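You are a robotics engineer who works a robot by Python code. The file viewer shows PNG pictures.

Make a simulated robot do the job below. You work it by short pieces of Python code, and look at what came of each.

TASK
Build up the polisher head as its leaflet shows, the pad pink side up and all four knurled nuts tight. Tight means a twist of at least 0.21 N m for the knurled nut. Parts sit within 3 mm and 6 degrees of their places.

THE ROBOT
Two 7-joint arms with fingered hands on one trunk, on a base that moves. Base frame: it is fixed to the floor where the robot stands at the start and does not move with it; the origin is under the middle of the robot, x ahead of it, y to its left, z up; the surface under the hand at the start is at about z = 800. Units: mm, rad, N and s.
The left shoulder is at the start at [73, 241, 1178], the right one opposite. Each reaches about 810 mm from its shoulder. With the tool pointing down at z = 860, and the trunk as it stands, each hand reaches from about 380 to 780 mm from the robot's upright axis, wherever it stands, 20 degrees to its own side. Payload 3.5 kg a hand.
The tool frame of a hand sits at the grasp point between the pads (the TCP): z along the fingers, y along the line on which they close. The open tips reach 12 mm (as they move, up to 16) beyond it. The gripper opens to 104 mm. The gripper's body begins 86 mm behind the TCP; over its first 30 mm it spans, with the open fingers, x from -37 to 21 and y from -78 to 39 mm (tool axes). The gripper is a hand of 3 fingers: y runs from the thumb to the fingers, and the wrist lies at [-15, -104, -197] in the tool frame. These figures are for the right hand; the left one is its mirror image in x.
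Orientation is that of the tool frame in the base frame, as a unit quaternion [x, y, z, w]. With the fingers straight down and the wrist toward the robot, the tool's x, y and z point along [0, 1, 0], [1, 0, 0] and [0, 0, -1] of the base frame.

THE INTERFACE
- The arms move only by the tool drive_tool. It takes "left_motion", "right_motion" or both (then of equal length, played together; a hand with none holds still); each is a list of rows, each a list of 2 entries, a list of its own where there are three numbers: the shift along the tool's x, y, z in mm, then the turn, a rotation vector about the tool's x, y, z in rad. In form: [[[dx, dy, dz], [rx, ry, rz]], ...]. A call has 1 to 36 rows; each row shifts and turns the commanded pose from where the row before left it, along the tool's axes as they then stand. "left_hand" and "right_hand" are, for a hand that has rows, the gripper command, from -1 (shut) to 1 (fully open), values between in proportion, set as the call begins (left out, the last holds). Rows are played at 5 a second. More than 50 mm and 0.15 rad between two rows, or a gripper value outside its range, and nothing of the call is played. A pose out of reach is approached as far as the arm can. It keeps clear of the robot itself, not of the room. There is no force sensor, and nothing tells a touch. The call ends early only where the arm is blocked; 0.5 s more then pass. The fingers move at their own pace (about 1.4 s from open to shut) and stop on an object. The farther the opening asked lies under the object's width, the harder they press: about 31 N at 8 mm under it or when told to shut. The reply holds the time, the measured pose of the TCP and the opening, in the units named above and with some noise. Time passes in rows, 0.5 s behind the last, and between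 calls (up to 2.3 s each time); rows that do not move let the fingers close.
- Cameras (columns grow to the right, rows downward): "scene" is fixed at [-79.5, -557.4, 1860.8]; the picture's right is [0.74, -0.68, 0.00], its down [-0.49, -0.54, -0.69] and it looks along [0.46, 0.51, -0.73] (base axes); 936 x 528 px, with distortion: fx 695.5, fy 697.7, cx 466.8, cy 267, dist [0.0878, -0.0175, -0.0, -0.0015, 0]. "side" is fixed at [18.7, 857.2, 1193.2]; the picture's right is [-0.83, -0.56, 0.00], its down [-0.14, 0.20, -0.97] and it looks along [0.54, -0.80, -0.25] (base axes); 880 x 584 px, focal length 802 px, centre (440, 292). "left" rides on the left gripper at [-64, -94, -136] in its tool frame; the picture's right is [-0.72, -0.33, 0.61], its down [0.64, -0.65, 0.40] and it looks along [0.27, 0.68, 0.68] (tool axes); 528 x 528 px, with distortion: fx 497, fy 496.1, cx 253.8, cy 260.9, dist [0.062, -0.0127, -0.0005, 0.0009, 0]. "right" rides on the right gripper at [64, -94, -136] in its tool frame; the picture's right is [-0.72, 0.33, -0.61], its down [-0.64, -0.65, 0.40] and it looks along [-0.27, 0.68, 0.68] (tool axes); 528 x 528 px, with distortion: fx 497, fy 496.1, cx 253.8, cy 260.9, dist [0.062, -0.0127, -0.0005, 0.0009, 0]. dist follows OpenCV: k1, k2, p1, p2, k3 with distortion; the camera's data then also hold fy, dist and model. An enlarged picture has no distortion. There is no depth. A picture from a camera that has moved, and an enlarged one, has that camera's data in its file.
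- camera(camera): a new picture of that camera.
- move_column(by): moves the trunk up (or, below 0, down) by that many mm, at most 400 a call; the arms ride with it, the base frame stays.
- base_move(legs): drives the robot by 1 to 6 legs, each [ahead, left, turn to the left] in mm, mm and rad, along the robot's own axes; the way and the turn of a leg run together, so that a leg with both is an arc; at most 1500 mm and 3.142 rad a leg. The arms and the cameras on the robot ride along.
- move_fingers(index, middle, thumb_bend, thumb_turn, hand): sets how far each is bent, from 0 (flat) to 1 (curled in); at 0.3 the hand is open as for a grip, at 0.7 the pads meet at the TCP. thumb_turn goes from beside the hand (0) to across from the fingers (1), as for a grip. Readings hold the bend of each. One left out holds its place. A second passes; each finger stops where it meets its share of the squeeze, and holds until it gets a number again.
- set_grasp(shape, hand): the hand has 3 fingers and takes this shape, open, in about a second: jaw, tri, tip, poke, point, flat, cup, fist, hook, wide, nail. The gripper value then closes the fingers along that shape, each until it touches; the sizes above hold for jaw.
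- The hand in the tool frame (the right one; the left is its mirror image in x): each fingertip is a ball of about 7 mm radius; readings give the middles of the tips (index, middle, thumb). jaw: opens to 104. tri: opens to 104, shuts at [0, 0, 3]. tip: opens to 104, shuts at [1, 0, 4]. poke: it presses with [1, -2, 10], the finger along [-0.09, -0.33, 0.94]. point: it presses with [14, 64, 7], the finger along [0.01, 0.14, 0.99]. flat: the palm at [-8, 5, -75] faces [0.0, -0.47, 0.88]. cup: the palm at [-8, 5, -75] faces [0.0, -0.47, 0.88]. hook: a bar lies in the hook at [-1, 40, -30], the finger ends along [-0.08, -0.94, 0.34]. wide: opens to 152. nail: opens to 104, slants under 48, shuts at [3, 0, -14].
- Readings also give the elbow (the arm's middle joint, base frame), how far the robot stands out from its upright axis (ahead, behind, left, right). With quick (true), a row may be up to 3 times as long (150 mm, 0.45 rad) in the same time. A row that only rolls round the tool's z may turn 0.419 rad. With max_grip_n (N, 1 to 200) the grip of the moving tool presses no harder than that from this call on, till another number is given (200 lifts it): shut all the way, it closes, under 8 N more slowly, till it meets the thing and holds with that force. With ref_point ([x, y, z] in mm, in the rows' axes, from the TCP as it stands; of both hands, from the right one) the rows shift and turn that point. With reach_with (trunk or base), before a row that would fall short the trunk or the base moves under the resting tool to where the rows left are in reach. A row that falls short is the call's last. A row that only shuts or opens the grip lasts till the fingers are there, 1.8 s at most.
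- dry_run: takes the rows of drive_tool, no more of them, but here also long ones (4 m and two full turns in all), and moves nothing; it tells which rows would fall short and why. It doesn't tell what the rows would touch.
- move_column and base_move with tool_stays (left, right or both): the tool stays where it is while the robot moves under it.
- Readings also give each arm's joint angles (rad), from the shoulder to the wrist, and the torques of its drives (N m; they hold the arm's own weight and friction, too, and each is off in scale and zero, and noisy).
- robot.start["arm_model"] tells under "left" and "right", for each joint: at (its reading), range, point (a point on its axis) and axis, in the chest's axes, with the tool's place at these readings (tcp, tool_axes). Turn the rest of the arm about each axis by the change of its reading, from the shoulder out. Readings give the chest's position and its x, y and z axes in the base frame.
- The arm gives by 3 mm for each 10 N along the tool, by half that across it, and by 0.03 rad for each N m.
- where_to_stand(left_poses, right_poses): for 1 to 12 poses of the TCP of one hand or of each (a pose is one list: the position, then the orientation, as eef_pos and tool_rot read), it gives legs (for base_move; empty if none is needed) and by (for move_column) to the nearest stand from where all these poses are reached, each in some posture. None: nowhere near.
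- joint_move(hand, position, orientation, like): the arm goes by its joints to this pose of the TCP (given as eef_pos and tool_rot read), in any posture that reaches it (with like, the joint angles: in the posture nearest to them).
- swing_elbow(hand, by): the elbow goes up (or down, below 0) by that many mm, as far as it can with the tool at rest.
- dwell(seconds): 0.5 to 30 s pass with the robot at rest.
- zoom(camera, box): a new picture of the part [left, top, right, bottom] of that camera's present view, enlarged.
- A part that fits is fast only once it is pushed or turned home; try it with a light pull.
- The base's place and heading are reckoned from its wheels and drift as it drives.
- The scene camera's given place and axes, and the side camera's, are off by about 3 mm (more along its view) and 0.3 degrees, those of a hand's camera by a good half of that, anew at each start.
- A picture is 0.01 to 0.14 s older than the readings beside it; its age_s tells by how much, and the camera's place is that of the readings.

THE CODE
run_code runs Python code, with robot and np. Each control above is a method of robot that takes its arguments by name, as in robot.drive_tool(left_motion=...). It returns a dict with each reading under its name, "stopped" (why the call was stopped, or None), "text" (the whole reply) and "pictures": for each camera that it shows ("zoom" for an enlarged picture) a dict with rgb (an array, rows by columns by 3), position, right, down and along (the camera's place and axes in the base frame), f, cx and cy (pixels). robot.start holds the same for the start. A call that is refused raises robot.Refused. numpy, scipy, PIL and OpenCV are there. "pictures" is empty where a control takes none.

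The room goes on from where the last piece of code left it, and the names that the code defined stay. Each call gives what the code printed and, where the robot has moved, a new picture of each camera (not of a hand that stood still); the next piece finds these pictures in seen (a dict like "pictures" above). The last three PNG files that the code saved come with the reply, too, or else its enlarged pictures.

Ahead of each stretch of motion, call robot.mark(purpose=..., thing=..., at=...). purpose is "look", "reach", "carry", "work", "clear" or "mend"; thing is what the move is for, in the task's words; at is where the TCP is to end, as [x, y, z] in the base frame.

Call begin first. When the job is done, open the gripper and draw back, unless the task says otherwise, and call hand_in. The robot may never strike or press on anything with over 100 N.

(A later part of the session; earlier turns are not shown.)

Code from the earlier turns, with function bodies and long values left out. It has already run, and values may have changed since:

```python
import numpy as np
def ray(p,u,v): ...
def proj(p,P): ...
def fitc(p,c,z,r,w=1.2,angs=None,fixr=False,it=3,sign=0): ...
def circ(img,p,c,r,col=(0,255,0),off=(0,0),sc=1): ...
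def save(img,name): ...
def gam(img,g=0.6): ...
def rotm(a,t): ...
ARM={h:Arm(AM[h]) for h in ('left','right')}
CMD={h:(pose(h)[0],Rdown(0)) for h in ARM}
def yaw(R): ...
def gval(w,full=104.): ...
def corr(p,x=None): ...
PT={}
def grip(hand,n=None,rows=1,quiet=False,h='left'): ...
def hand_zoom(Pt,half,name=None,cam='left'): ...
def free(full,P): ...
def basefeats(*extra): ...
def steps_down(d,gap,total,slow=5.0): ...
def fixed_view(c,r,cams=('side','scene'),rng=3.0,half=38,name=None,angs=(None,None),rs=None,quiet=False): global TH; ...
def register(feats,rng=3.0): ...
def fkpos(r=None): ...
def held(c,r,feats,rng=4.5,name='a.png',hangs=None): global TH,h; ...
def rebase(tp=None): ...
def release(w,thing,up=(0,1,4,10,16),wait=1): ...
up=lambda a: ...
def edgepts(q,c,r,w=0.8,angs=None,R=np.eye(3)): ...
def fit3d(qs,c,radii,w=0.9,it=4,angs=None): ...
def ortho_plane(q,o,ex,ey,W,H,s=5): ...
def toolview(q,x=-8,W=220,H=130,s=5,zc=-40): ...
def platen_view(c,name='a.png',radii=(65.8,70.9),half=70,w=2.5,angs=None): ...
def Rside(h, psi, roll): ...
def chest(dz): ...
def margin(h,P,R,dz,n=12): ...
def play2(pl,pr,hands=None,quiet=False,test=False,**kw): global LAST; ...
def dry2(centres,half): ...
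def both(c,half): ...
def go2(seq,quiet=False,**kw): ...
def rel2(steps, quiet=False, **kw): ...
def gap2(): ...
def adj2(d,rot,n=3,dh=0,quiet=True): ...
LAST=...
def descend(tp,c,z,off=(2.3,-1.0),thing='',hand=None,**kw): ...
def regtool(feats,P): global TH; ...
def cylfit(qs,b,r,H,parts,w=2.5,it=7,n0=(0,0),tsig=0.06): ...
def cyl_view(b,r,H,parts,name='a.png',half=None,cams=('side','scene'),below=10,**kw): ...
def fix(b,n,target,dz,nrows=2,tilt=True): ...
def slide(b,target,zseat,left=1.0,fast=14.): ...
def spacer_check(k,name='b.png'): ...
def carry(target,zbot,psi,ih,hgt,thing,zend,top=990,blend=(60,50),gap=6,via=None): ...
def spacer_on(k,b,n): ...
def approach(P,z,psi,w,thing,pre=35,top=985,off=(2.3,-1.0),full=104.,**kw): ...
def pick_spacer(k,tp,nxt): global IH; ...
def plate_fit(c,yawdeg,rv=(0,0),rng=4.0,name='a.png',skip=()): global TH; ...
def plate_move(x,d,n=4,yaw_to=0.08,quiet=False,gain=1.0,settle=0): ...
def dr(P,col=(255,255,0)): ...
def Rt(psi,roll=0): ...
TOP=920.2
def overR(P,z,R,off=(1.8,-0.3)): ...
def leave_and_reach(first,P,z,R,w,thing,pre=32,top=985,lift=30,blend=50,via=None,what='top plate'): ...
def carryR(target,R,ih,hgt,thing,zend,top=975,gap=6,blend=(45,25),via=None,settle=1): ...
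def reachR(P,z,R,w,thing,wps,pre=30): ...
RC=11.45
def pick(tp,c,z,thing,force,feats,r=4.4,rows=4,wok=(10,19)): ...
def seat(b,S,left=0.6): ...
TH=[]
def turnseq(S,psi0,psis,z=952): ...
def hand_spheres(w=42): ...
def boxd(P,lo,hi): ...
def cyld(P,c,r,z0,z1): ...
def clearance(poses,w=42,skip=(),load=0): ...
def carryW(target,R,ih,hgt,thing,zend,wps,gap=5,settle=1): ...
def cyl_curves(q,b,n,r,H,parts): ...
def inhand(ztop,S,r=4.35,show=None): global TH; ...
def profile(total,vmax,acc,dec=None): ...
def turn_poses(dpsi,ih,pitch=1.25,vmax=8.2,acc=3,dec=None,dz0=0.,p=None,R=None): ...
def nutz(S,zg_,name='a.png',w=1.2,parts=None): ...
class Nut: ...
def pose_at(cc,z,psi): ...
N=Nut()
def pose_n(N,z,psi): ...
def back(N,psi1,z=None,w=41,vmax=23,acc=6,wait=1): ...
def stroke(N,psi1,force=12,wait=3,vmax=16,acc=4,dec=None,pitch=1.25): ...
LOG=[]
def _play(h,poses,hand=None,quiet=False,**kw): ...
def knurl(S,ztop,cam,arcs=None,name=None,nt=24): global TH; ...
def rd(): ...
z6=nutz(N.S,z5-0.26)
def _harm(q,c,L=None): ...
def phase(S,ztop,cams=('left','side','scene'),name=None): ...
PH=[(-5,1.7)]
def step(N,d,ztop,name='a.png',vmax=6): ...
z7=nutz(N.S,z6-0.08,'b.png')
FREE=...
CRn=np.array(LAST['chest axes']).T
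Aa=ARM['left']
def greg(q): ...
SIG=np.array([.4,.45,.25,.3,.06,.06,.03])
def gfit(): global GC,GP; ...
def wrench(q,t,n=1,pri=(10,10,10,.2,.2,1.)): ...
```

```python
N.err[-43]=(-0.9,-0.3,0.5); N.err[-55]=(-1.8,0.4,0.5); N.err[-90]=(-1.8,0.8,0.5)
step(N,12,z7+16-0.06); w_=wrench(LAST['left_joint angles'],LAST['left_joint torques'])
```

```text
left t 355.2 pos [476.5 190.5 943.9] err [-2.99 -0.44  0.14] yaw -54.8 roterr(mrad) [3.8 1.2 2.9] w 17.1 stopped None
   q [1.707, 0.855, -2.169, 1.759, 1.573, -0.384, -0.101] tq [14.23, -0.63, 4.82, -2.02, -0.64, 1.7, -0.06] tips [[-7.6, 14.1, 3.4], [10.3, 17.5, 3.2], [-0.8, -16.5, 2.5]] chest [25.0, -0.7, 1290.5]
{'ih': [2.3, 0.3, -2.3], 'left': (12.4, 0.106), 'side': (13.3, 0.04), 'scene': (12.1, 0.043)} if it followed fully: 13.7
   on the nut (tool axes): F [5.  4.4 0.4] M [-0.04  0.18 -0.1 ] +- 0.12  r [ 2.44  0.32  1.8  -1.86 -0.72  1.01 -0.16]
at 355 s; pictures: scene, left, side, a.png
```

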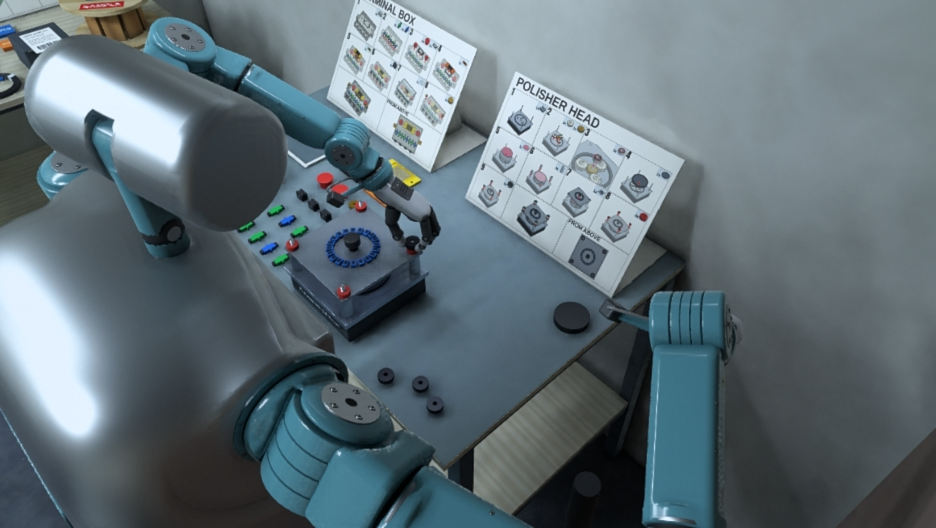

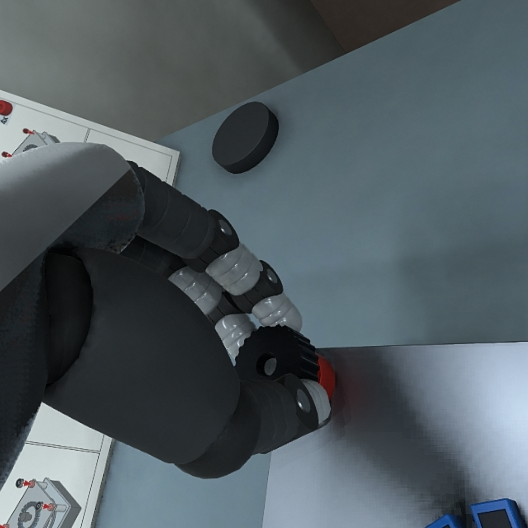

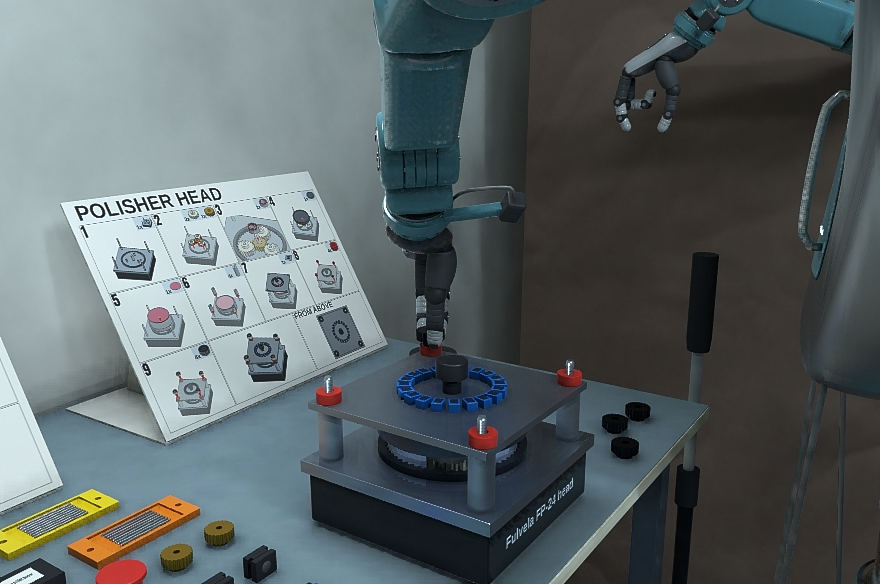

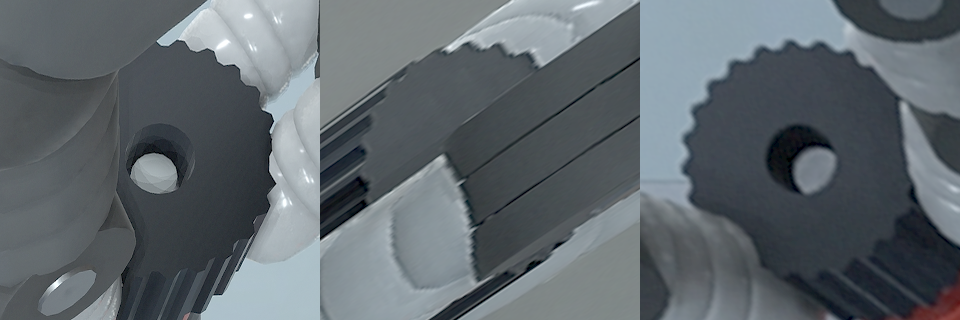

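```python
N.err[-65]=(-0.2,0.6,0.5); N.err[-90]=(0.0,0.8,0.5); N.err[-170]=(-0.5,1.0,0.6)
step(N,25,z7+16-0.12); w_=wrench(LAST['left_joint angles'],LAST['left_joint torques'])
hand_zoom(np.r_[N.S[:2],932],22,'b.png','side')
```

```text
left t 356.9 pos [475.2 191.7 943.4] err [-2.27  0.36 -0.32] yaw -79.9 roterr(mrad) [ 4.3 -3.6  1.7] w 17.1 stopped None
   q [1.504, 0.841, -1.866, 1.546, 2.063, -0.726, -1.012] tq [13.79, -1.17, 3.81, 0.07, 0.47, 1.27, -0.02] tips [[-7.6, 14.1, 3.4], [10.5, 17.2, 4.8], [-0.8, -16.5, 2.5]] chest [24.6, 0.6, 1290.7]
{'ih': [1.9, -1.2, -4.0], 'left': (3.6, 0.084), 'side': (3.8, 0.041), 'scene': (3.2, 0.031)} if it followed fully: 2.4
   on the nut (tool axes): F [2.7 3.2 1.2] M [0.   0.05 0.01] +- 0.11  r [ 1.59 -1.23  0.48 -0.05 -0.    0.87 -0.12]
at 357 s; pictures: scene, left, side, a.png, b.png
```

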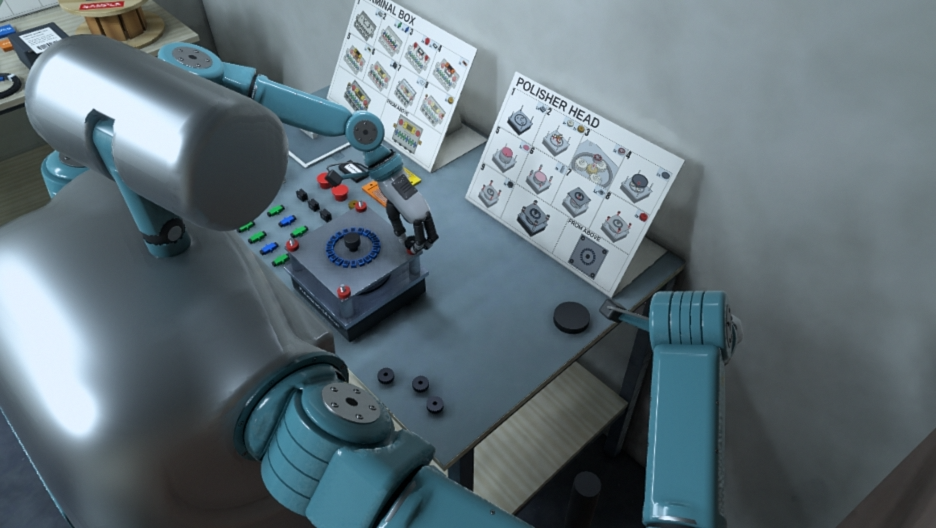

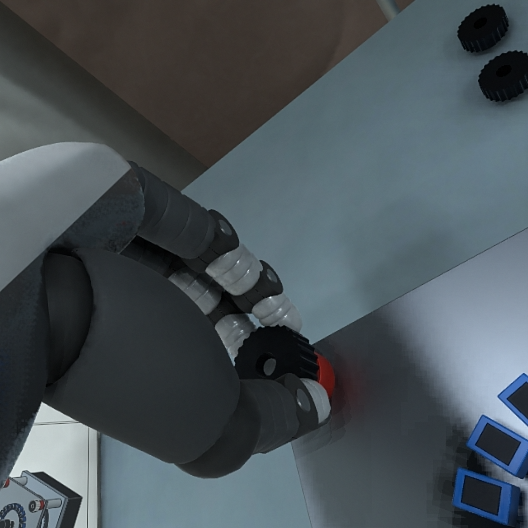

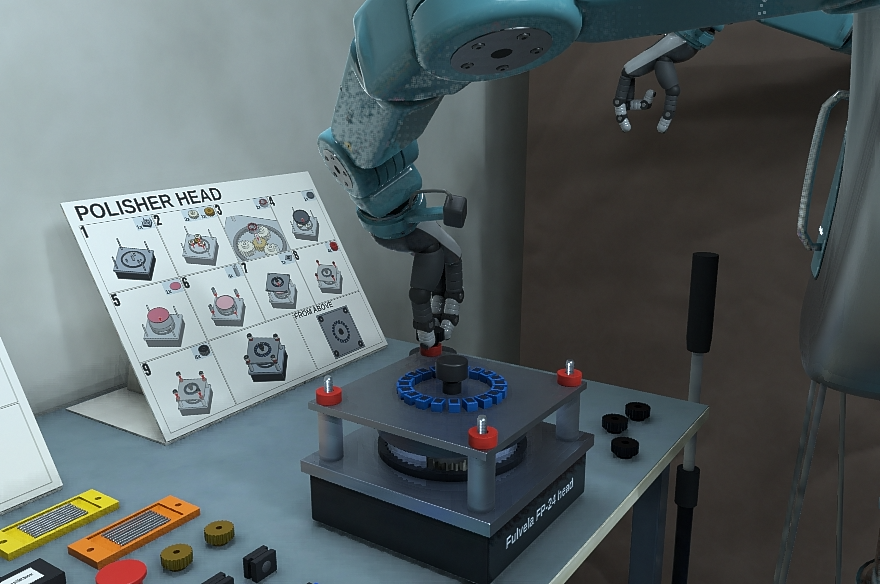

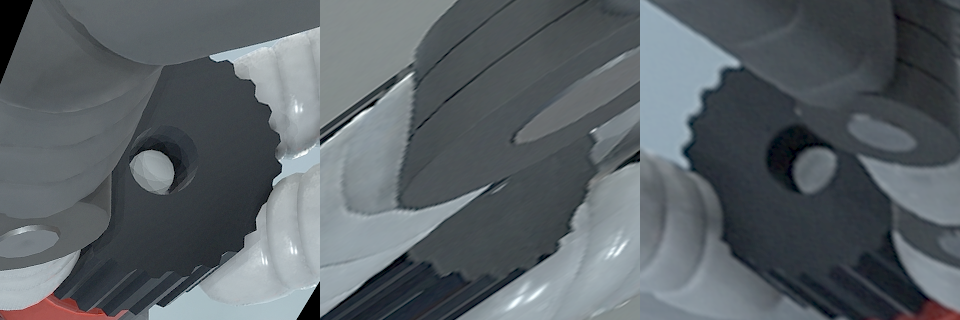

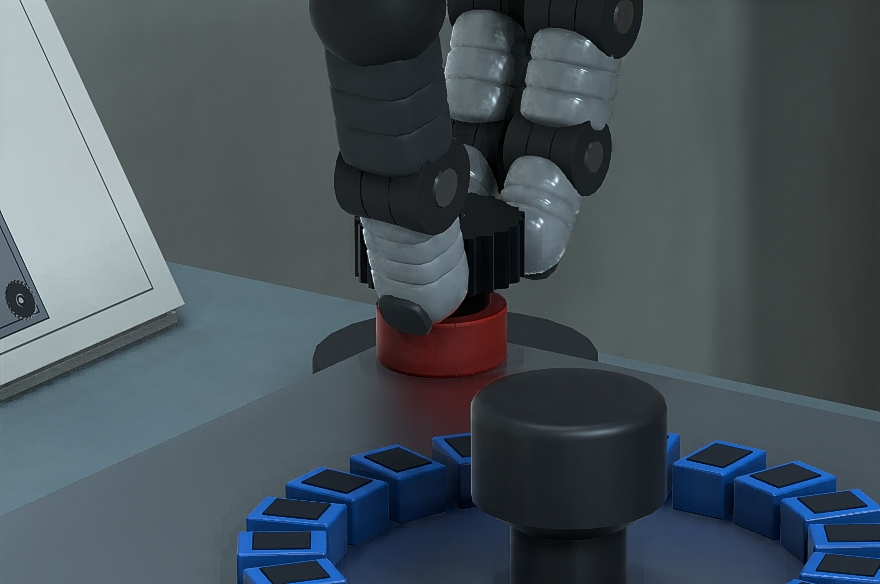

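```python
N.err[-80]=(-0.08,0.72,0.5); N.err[-90]=(0.6,0.6,0.3); N.err[-170]=(0.3,1.0,0.3)
step(N,28,z7+16-0.22,vmax=8); w_=wrench(LAST['left_joint angles'],LAST['left_joint torques'])
z8=nutz(N.S,z7-0.25,'b.png',parts=[{'bore':(-20,175),'bottom':(0,85)},{'bore':(-180,180)}])
```

```text
left t 358.5 pos [477.3 192.8 944.6] err [0.38 0.56 0.73] yaw -107.6 roterr(mrad) [ 7.3 -5.2  6.9] w 17.1 stopped None
   q [1.449, 0.693, -1.763, 1.272, 2.203, -1.121, -1.552] tq [15.56, -0.6, 3.93, 0.9, 1.34, 0.41, -0.05] tips [[-6.7, 15.4, 3.2], [10.2, 15.8, 2.6], [-4.2, -17.4, 2.6]] chest [25.1, 0.7, 1290.8]
{'ih': [1.8, -0.4, -2.2], 'left': (12.9, 0.091), 'side': (12.8, 0.059), 'scene': (10.0, 0.009)} if it followed fully: 5.6
   on the nut (tool axes): F [ 1.   1.8 -2.7] M [-0.09  0.13  0.09] +- 0.1  r [ 2.25 -0.77  0.78  0.89  0.68  0.29 -0.15]
bottom [479.81 192.42 929.95] tilt deg [-1.6 -1.4] res 0.06
nut off [0.64 0.04] gap -0.25
at 359 s; pictures: scene, left, side, a.png, b.png
```

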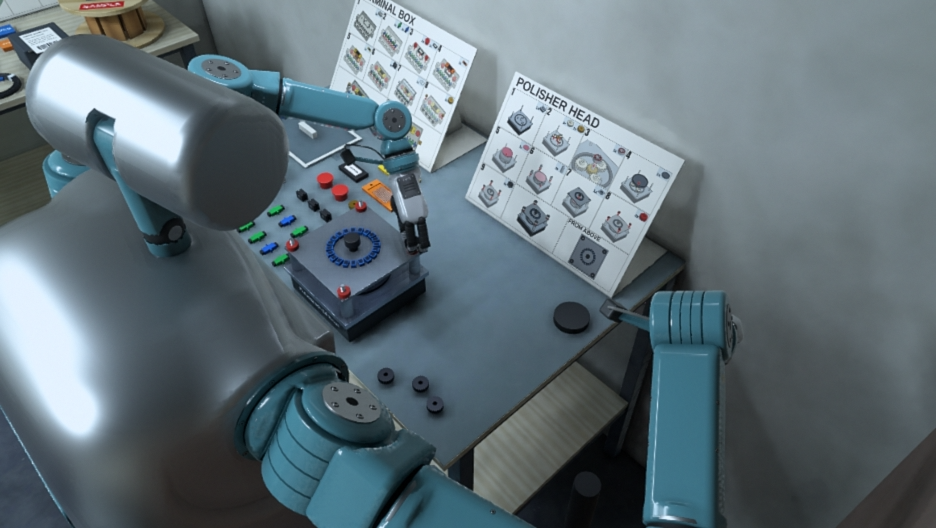

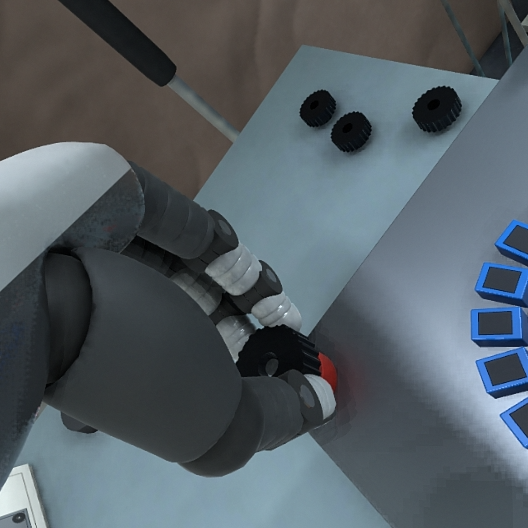

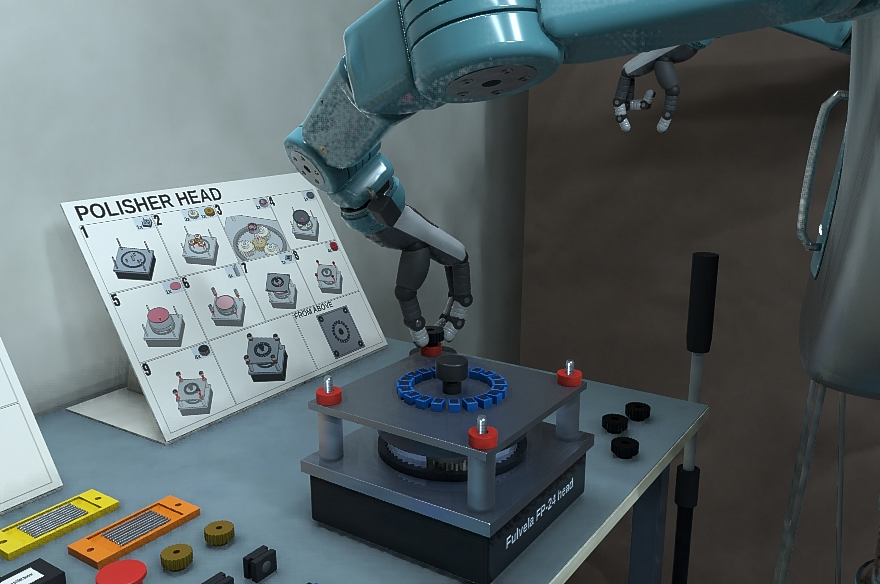

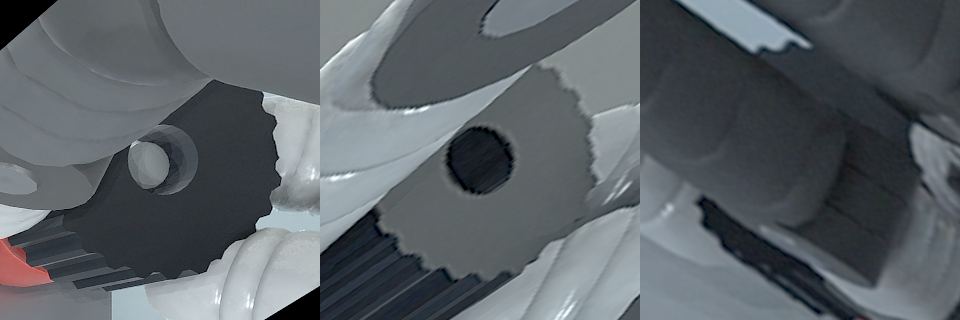

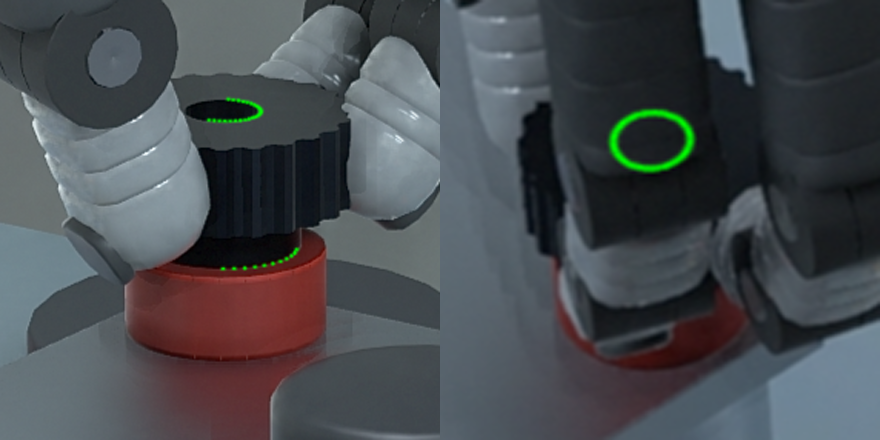

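```python
step(N,12,z8+16); w_=wrench(LAST['left_joint angles'],LAST['left_joint torques']); print(LAST['left_bend'])
hand_zoom(np.r_[N.S[:2],938],22,'b.png','side')
```

```text
left t 359.7 pos [477.4 193.2 944.5] err [0.28 0.67 0.65] yaw -119.4 roterr(mrad) [ 2.3 -6.8  9.9] w 17.3 stopped None
   q [1.436, 0.613, -1.737, 1.152, 2.199, -1.283, -1.737] tq [15.11, -1.6, 4.23, 0.62, 1.63, 0.47, -0.23] tips [[-6.7, 15.4, 3.2], [10.2, 15.8, 2.6], [-4.2, -17.4, 2.6]] chest [24.9, 0.9, 1290.8]
{'ih': [1.9, -0.1, -1.9], 'left': (2.5, 0.103), 'side': (1.9, 0.079), 'scene': (7.3, 0.014)} if it followed fully: 0.9
   on the nut (tool axes): F [ 2.8  2.4 -1.7] M [-0.24  0.13  0.22] +- 0.1  r [ 1.31 -1.71  1.27  0.66  0.96  0.45 -0.33]
[0.65, 0.64, 0.62, 1.0]
at 360 s; pictures: scene, left, side, a.png, b.png
```

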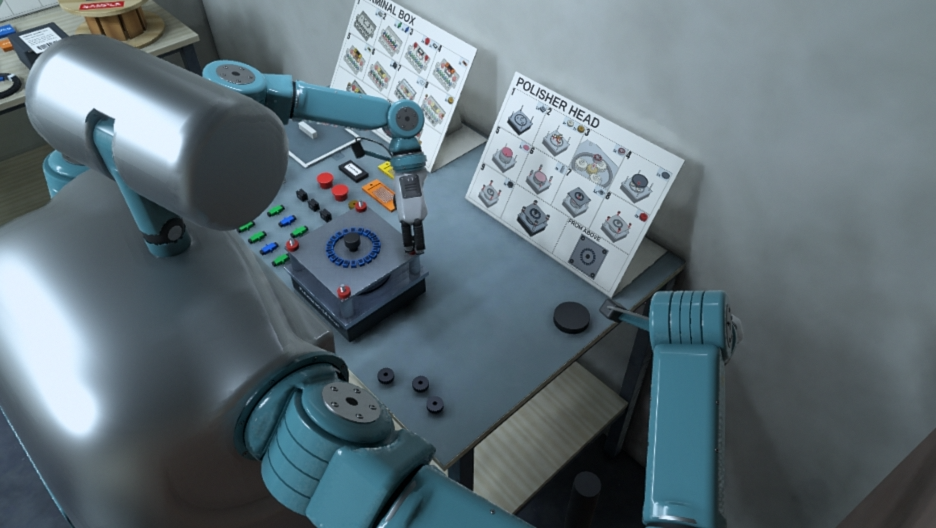

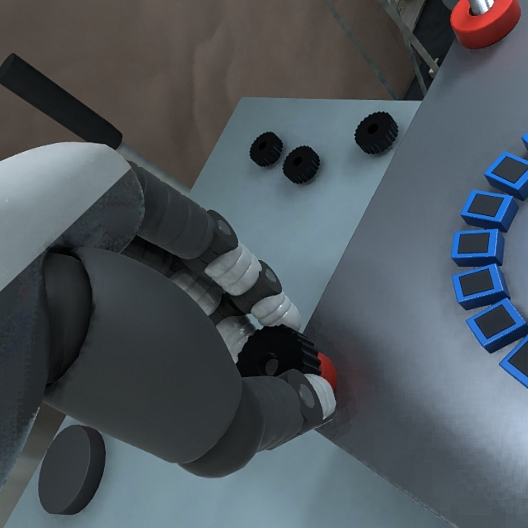

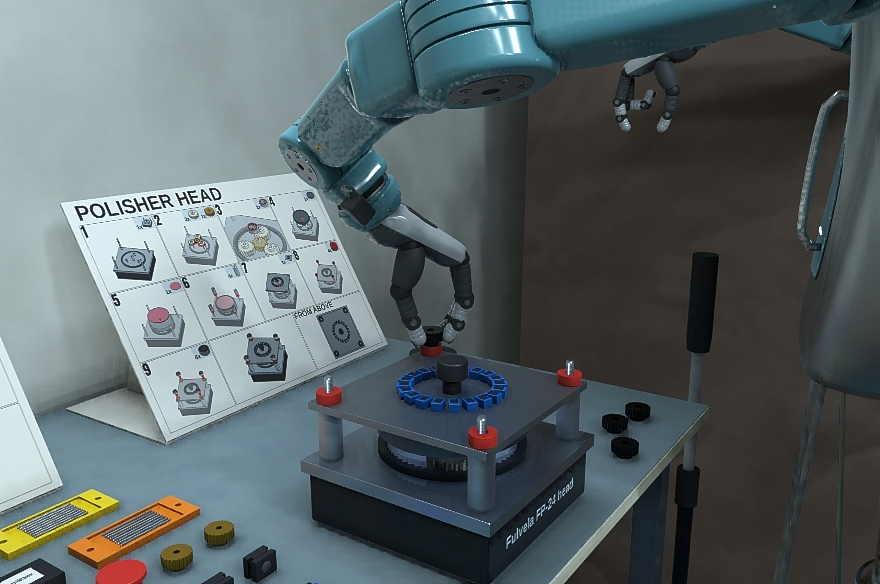

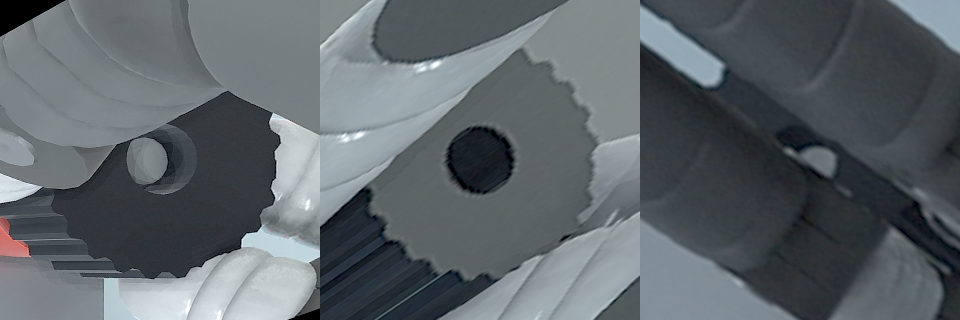

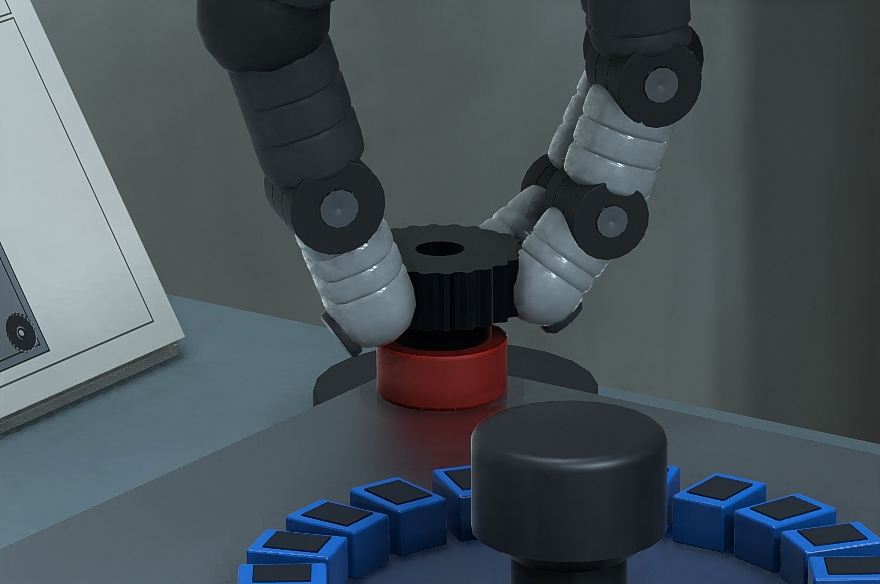

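```python
step(N,25,z8+16-0.08,vmax=7); w_=wrench(LAST['left_joint angles'],LAST['left_joint torques']); print(LAST['left_bend'])
def nutz_side(S,zg_,name=None,bore=(-180,180),bottom=None):
    """height from the side camera alone, the nut taken as centred on the stud"""
    q=corr(hand_zoom(np.r_[S[:2],zg_+8],22,None,'side')); c=np.r_[S[:2],zg_+16]; global TH
    cc,rr,res=fitc(q,c,c[2],4.35,w=1.5,fixr=True); o,d=ray(q,*proj(q,cc)); t=((S[:2]-o[:2])@d[:2])/(d[:2]@d[:2]); z=(o+t*d)[2]-16
    img=q['rgb'].copy(); circ(img,q,cc,4.35)
    if name: save(gam(img,.7),name)
    print('gap',round(z-930.2,3),'res',round(res,2)); return z
z9=nutz_side(N.S,z8-0.1,'b.png')
```

```text
left t 361.2 pos [476.6 195.2 943.8] err [-1.14  2.22 -0.01] yaw -144.5 roterr(mrad) [ 3.5 -1.8  8.5] w 17.3 stopped None
   q [1.44, 0.429, -1.759, 0.902, 2.159, -1.571, -2.129] tq [16.82, -2.13, 3.21, 0.49, 1.81, 0.23, -0.3] tips [[-6.4, 14.4, 2.8], [10.2, 15.8, 2.6], [-4.2, -17.4, 2.6]] chest [24.8, -0.4, 1292.4]
{'ih': [2.6, 0.1, -2.2], 'left': (6.6, 0.092), 'side': (7.1, 0.065), 'scene': (4.3, 0.014)} if it followed fully: 7.5
   on the nut (tool axes): F [ 4.   1.7 -2.6] M [-0.15  0.22  0.18] +- 0.09  r [ 2.1  -1.96  0.88  0.8   1.23  0.41 -0.4 ]
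[0.64, 0.64, 0.62, 1.0]
gap -0.336 res 0.08
at 361 s; pictures: scene, left, side, a.png, b.png
```

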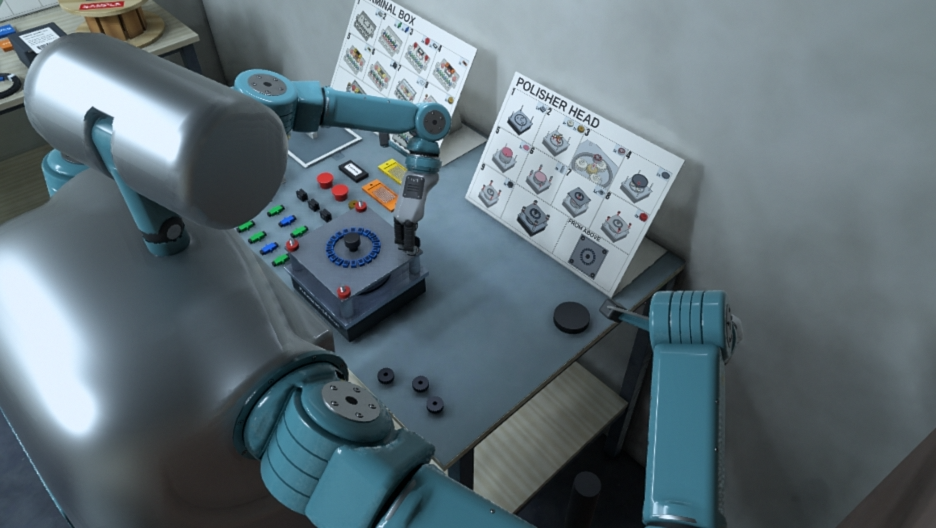

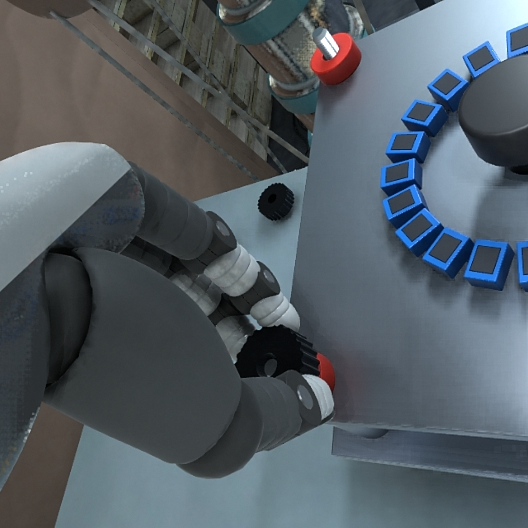

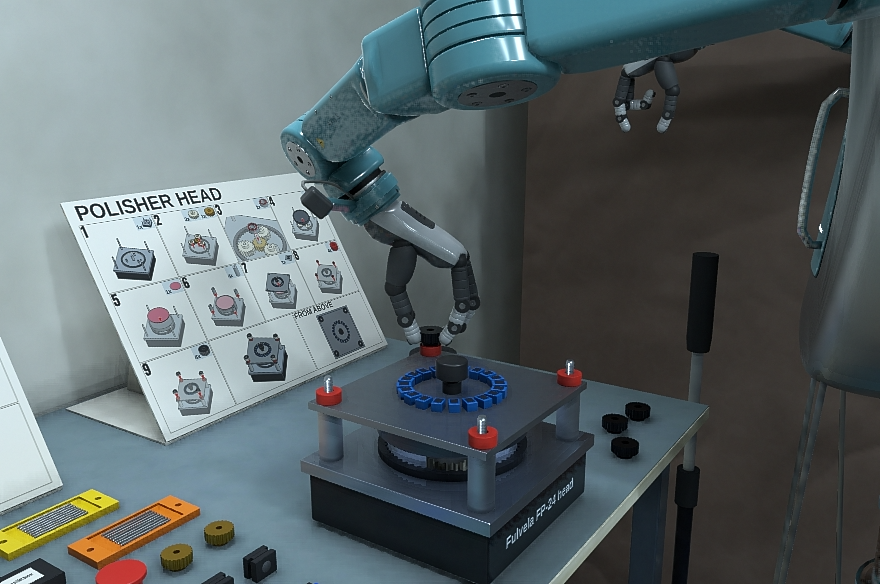

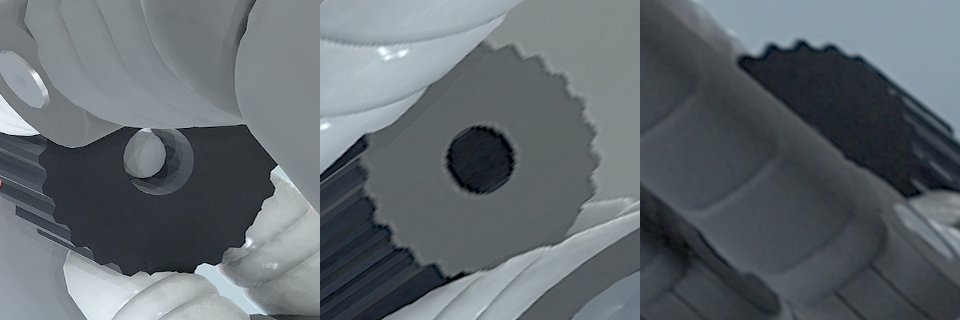

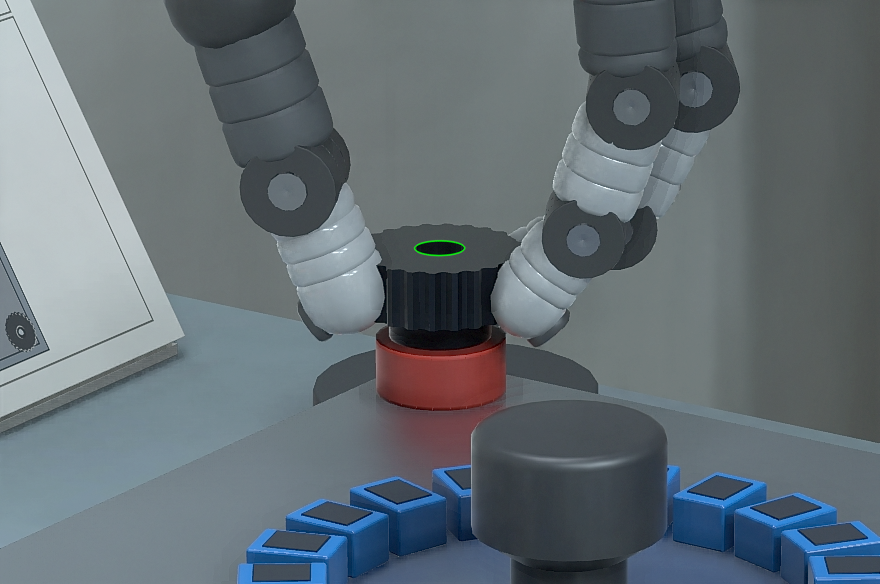

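```python
N.err[-145]=(0.4,0.9,0.3); N.err[-170]=(0.0,1.6,0.3)
step(N,35,z9+16-0.1,vmax=8); w_=wrench(LAST['left_joint angles'],LAST['left_joint torques']); print(LAST['left_bend'])
z10=nutz_side(N.S,z9-0.1,'b.png')
```

```text
left t 363.1 pos [479.  197.6 943.2] err [-0.16  5.02 -0.55] yaw -178.7 roterr(mrad) [ 9.9  1.4 22.6] w 17.0 stopped None
   q [1.466, 0.234, -1.855, 0.735, 2.007, -1.799, -2.632] tq [15.99, -4.67, 3.37, 1.23, 2.68, 0.17, -0.53] tips [[-7.8, 12.4, 2.9], [13.5, 17.2, 3.9], [-4.9, -15.8, 2.5]] chest [26.1, 1.2, 1292.7]
{'ih': [4.1, -1.1, -3.6], 'left': (5.6, 0.081), 'side': (5.0, 0.068), 'scene': (7.3, 0.037)} if it followed fully: 1.6
   on the nut (tool axes): F [ 8.9  1.9 -1.9] M [-0.06  0.35  0.14] +- 0.08  r [ 0.69 -4.16  1.8   1.98  2.38  0.53 -0.63]
[0.67, 0.63, 0.63, 1.0]
gap -0.333 res 0.09
at 363 s; pictures: scene, left, side, a.png, b.png
```

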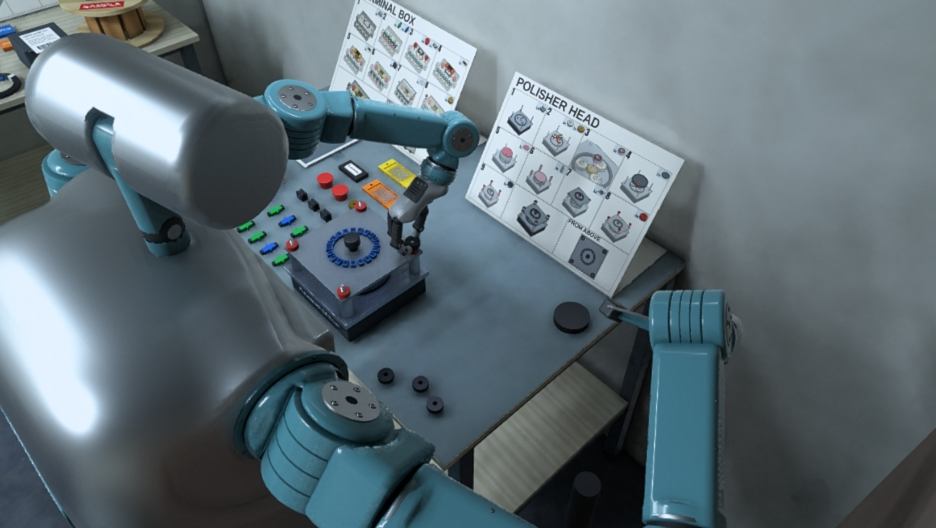

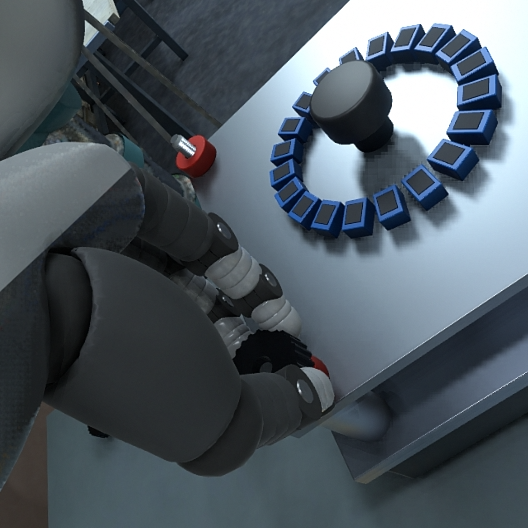

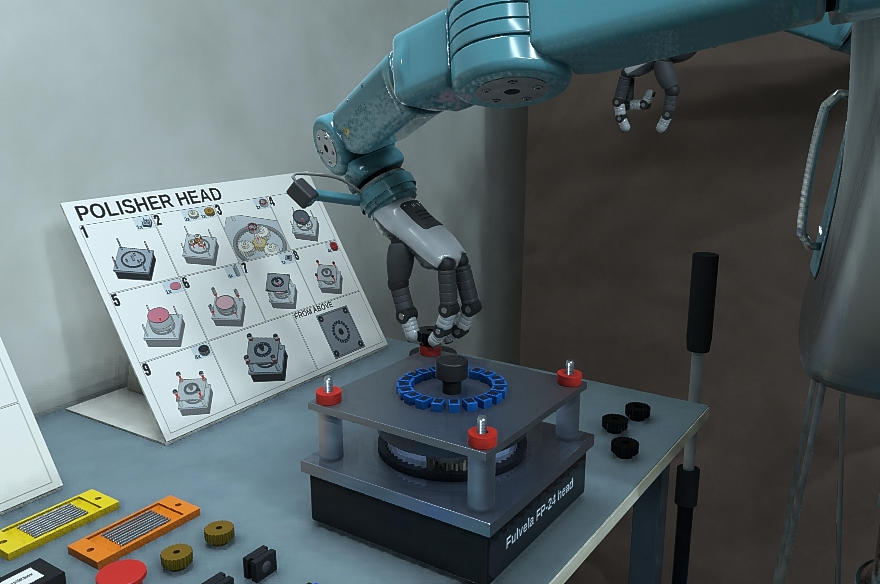

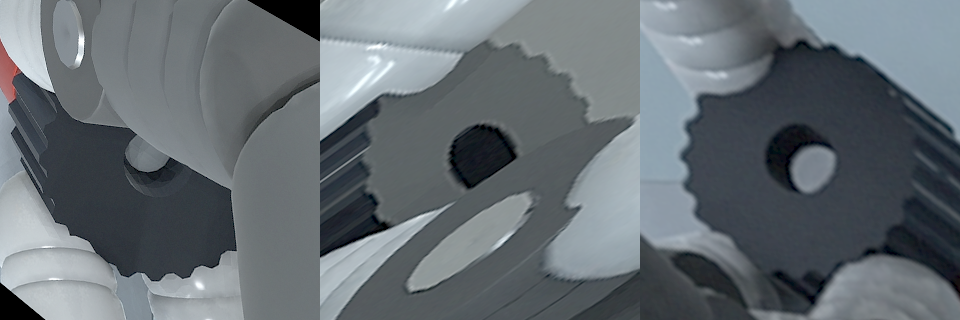

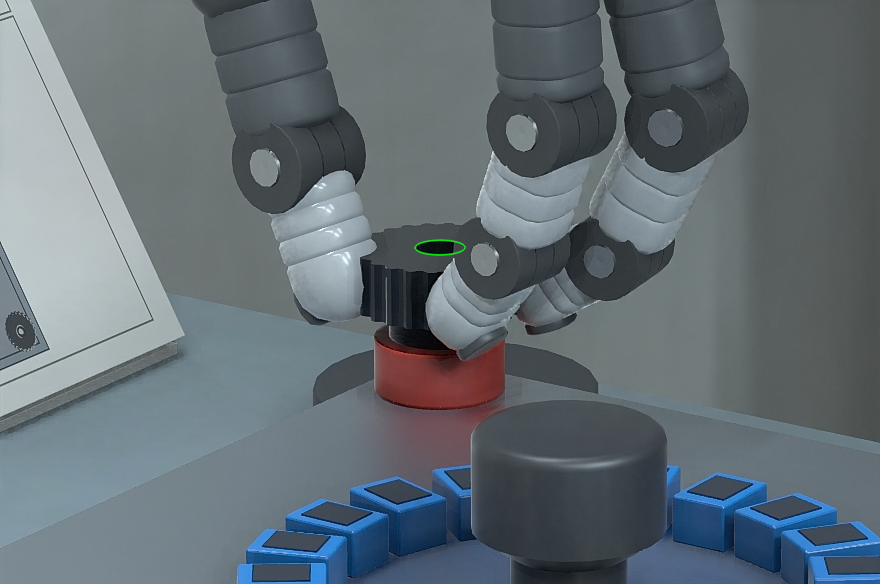

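```python
loaded=dict(LAST)
robot.mark(purpose='work',thing='knurled nut',at=CMD['left'][0].tolist())
grip(gval(41),rows=2)
def dwrench(a,b_,pri=(12,12,12,.12,.07,1.)):
    q=np.array(a['left_joint angles']); r=np.array(a['left_joint torques'])-np.array(b_['left_joint torques'])-(greg(q)-greg(np.array(b_['left_joint angles'])))@GP
    p,Rt_,AX,Pn=Aa.fk(q,True); c=p+Rt_@np.array([2,0,3.5]); J=np.hstack([np.cross(AX,(c-Pn)/1000)@Rt_,AX@Rt_])
    W=np.diag(1/(2*np.array([.3,.3,.2,.2,.05,.045,.03])**2+(0.05*r)**2)); C=np.linalg.inv(J.T@W@J+np.diag(1/np.array(pri)**2)); w=C@J.T@W@r
    print('  diff r',r.round(2),'F',w[:3].round(1),'M',w[3:].round(2),'+-',round(np.sqrt(C[5,5]),2),'fit res',(J@w-r).round(2)); return w
dwrench(loaded,LAST); wrench(LAST['left_joint angles'],LAST['left_joint torques'])
print(phase(N.S,z10+16,name='a.png')); z11=nutz_side(N.S,z10,'b.png')
```

```text
left t 364.4 pos [477.7 191.6 944.6] err [-1.46 -0.98  0.85] yaw -179.8 roterr(mrad) [2.8 2.8 2.8] w 42.6 stopped None
   q [1.468, 0.225, -1.857, 0.735, 2.005, -1.801, -2.642] tq [15.53, -0.27, 1.55, -0.63, 0.33, -0.43, 0.09] tips [[-5.8, 28.4, 3.7], [11.9, 27.8, 4.0], [-0.4, -29.7, 3.4]] chest [24.2, -0.6, 1292.5]
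  diff r [ 0.47 -4.42  1.82  1.85  2.35  0.6  -0.62] F [ 9.4  1.3 -1.3] M [-0.05  0.07  0.26] +- 0.07 fit res [-0.39 -0.49  0.74  0.43 -0.32 -0.02  0.04]
   on the nut (tool axes): F [-0.2  0.2 -0.5] M [ 0.01  0.04 -0.  ] +- 0.08  r [ 0.22  0.26 -0.01  0.12  0.03 -0.07 -0.01]
{'ih': [-1.3, -1.2, -2.4], 'left': (6.5, 0.172), 'side': (6.5, 0.128), 'scene': (7.6, 0.057)}
gap -0.181 res 0.07
at 364 s; pictures: scene, left, side, a.png, b.png
```

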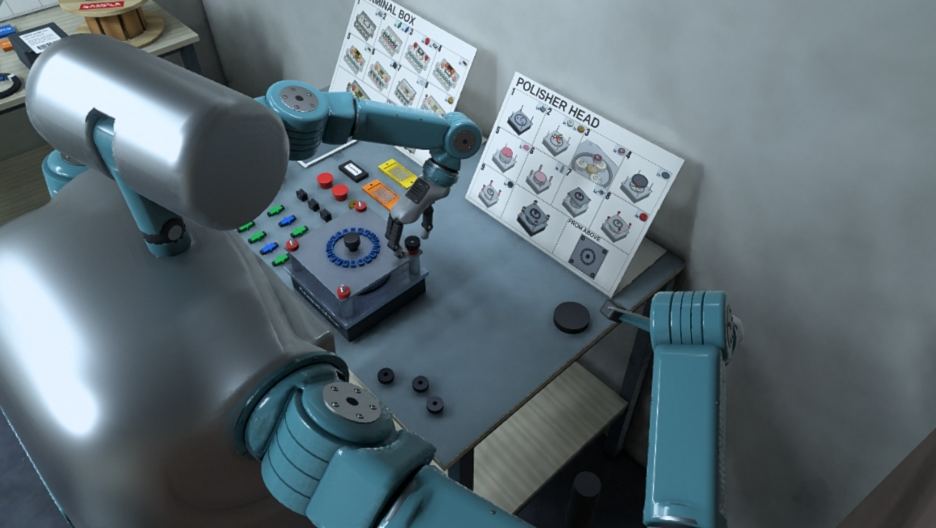

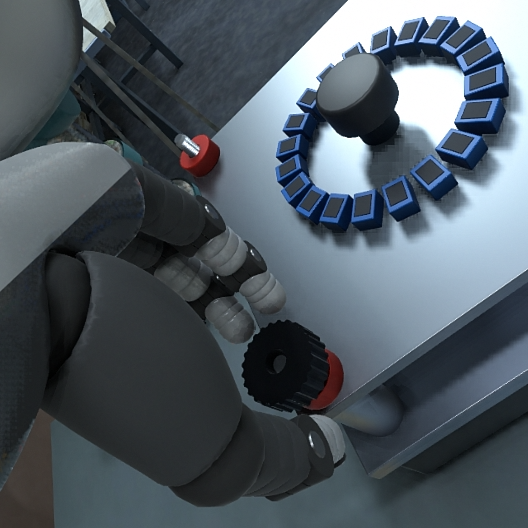

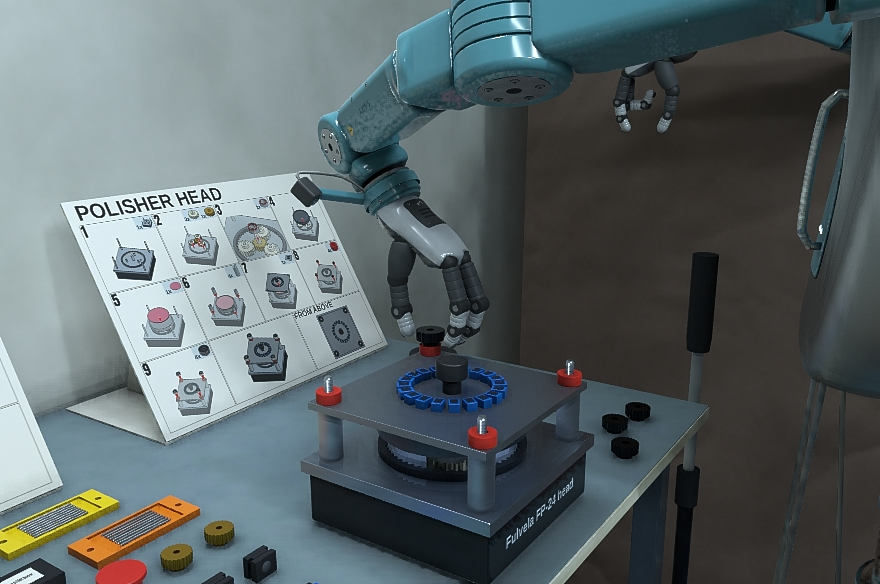

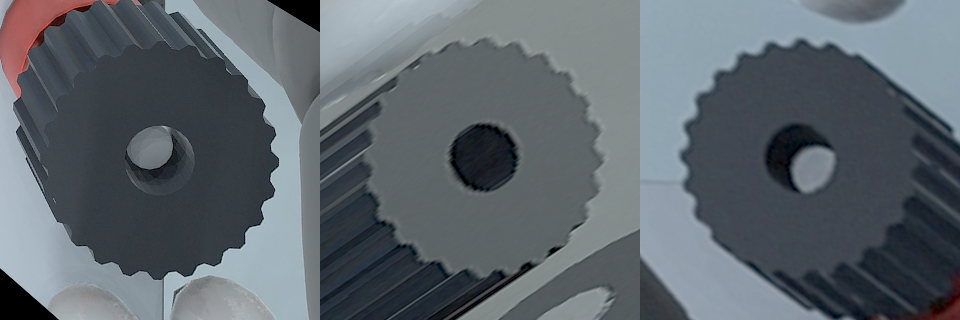

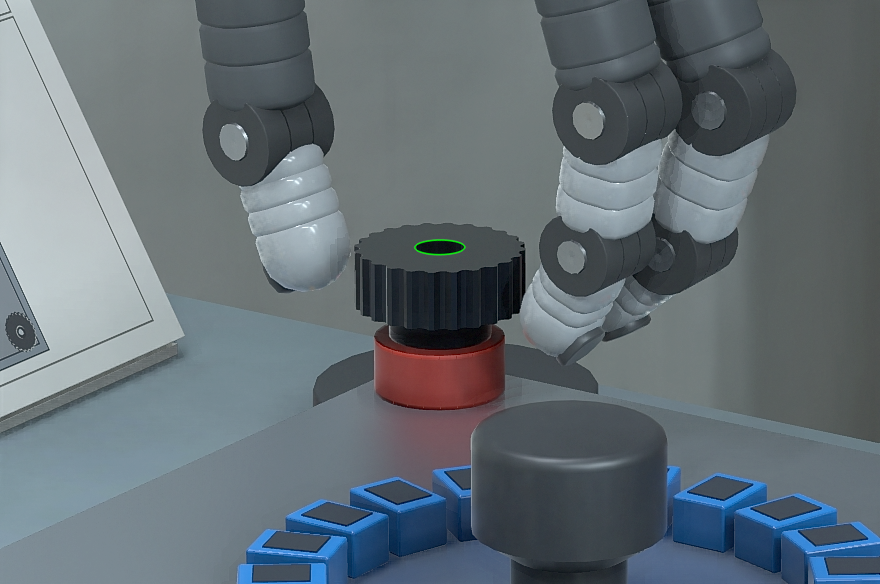

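```python
zz=nutz(N.S,929.95,'a.png')
FREE.append((LAST['left_joint angles'],LAST['left_joint torques'])); gfit()
for k in ('sFR','sFL','sNL','sNR'):
    b2,n2=cyl_view(np.r_[PT[k][:2],TOP],RC,10,[{'top':(-100,100),'bottom':(-70,70),'side':(2,8)}]*2,'b.png' if k=='sFR' else None,w=1.0,half=25,tsig=0.005); print(k,b2-np.r_[PT[k][:2],TOP])
for l in LOG[-9:]: print(round(yaw(l['cmd'][1])),l['left_fingertips'],end=''); wrench(l['left_joint angles'],l['left_joint torques'],pri=(12,12,12,.12,.07,1.))
```

```text
bottom [479.12 192.45 930.04] tilt deg [ 0.5 -0.3] res 0.04
nut off [-0.05  0.07] gap -0.16
residual per joint [0.27 0.26 0.18 0.19 0.05 0.04 0.03]
bottom [479.17 192.79 920.25] tilt deg [-0.6  0.8] res 0.04
sFR [0.   0.41 0.05]
bottom [478.41 352.8  920.35] tilt deg [-0.6  0.8] res 0.05
sFL [-0.41  0.53  0.15]
bottom [318.36 352.32 920.46] tilt deg [-0.9  0.3] res 0.04
sNL [-0.38  0.28  0.26]
bottom [319.55 191.89 920.35] tilt deg [-1.1  0.7] res 0.04
sNR [ 0.47 -0.26  0.15]
-29 [[-7.4, 15.1, 2.6], [11.8, 17.2, 3.9], [-0.8, -16.4, 3.0]]   on the nut (tool axes): F [ 2.5 -0.  -2.1] M [-0.03 -0.02  0.03] +- 0.05  r [ 1.68  1.4   0.42 -1.1  -0.34 -0.29 -0.09]
-43 [[-7.4, 15.1, 2.6], [11.9, 17.1, 3.7], [-0.8, -16.5, 2.5]]   on the nut (tool axes): F [ 2.6  1.8 -1.1] M [-0.04 -0.03  0.14] +- 0.06  r [ 2.26  0.35  0.74 -1.45 -0.35  0.23 -0.17]
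-55 [[-7.6, 14.1, 3.4], [10.3, 17.5, 3.2], [-0.8, -16.5, 2.5]]   on the nut (tool axes): F [5.5 4.7 0.7] M [-0.01  0.03 -0.01] +- 0.06  r [ 2.38  0.29  1.79 -1.87 -0.73  1.01 -0.16]
-80 [[-7.6, 14.1, 3.4], [10.5, 17.2, 4.8], [-0.8, -16.5, 2.5]]   on the nut (tool axes): F [2.9 3.3 1.4] M [0.01 0.01 0.03] +- 0.05  r [ 1.55 -1.25  0.48 -0.06 -0.02  0.87 -0.12]
-108 [[-6.7, 15.4, 3.2], [10.2, 15.8, 2.6], [-4.2, -17.4, 2.6]]   on the nut (tool axes): F [ 1.5  2.  -2.5] M [-0.06  0.02  0.14] +- 0.05  r [ 2.21 -0.78  0.77  0.88  0.66  0.3  -0.15]
-120 [[-6.7, 15.4, 3.2], [10.2, 15.8, 2.6], [-4.2, -17.4, 2.6]]   on the nut (tool axes): F [ 3.3  2.7 -1.6] M [-0.14  0.03  0.27] +- 0.05  r [ 1.27 -1.73  1.26  0.65  0.94  0.46 -0.33]
-145 [[-6.4, 14.4, 2.8], [10.2, 15.8, 2.6], [-4.2, -17.4, 2.6]]   on the nut (tool axes): F [ 4.7  1.7 -2.4] M [-0.12  0.05  0.26] +- 0.05  r [ 2.06 -1.98  0.87  0.8   1.21  0.42 -0.4 ]
-180 [[-7.8, 12.4, 2.9], [13.5, 17.2, 3.9], [-4.9, -15.8, 2.5]]   on the nut (tool axes): F [10.   1.9 -1.7] M [-0.06  0.1   0.26] +- 0.05  r [ 0.65 -4.18  1.79  1.97  2.37  0.54 -0.62]
-180 [[-5.8, 28.4, 3.7], [11.9, 27.8, 4.0], [-0.4, -29.7, 3.4]]   on the nut (tool axes): F [-0.1  0.1 -0.4] M [0.   0.01 0.01] +- 0.05  r [ 0.18  0.24 -0.02  0.11  0.02 -0.05 -0.01]
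at 364 s; pictures: a.png, b.png
```

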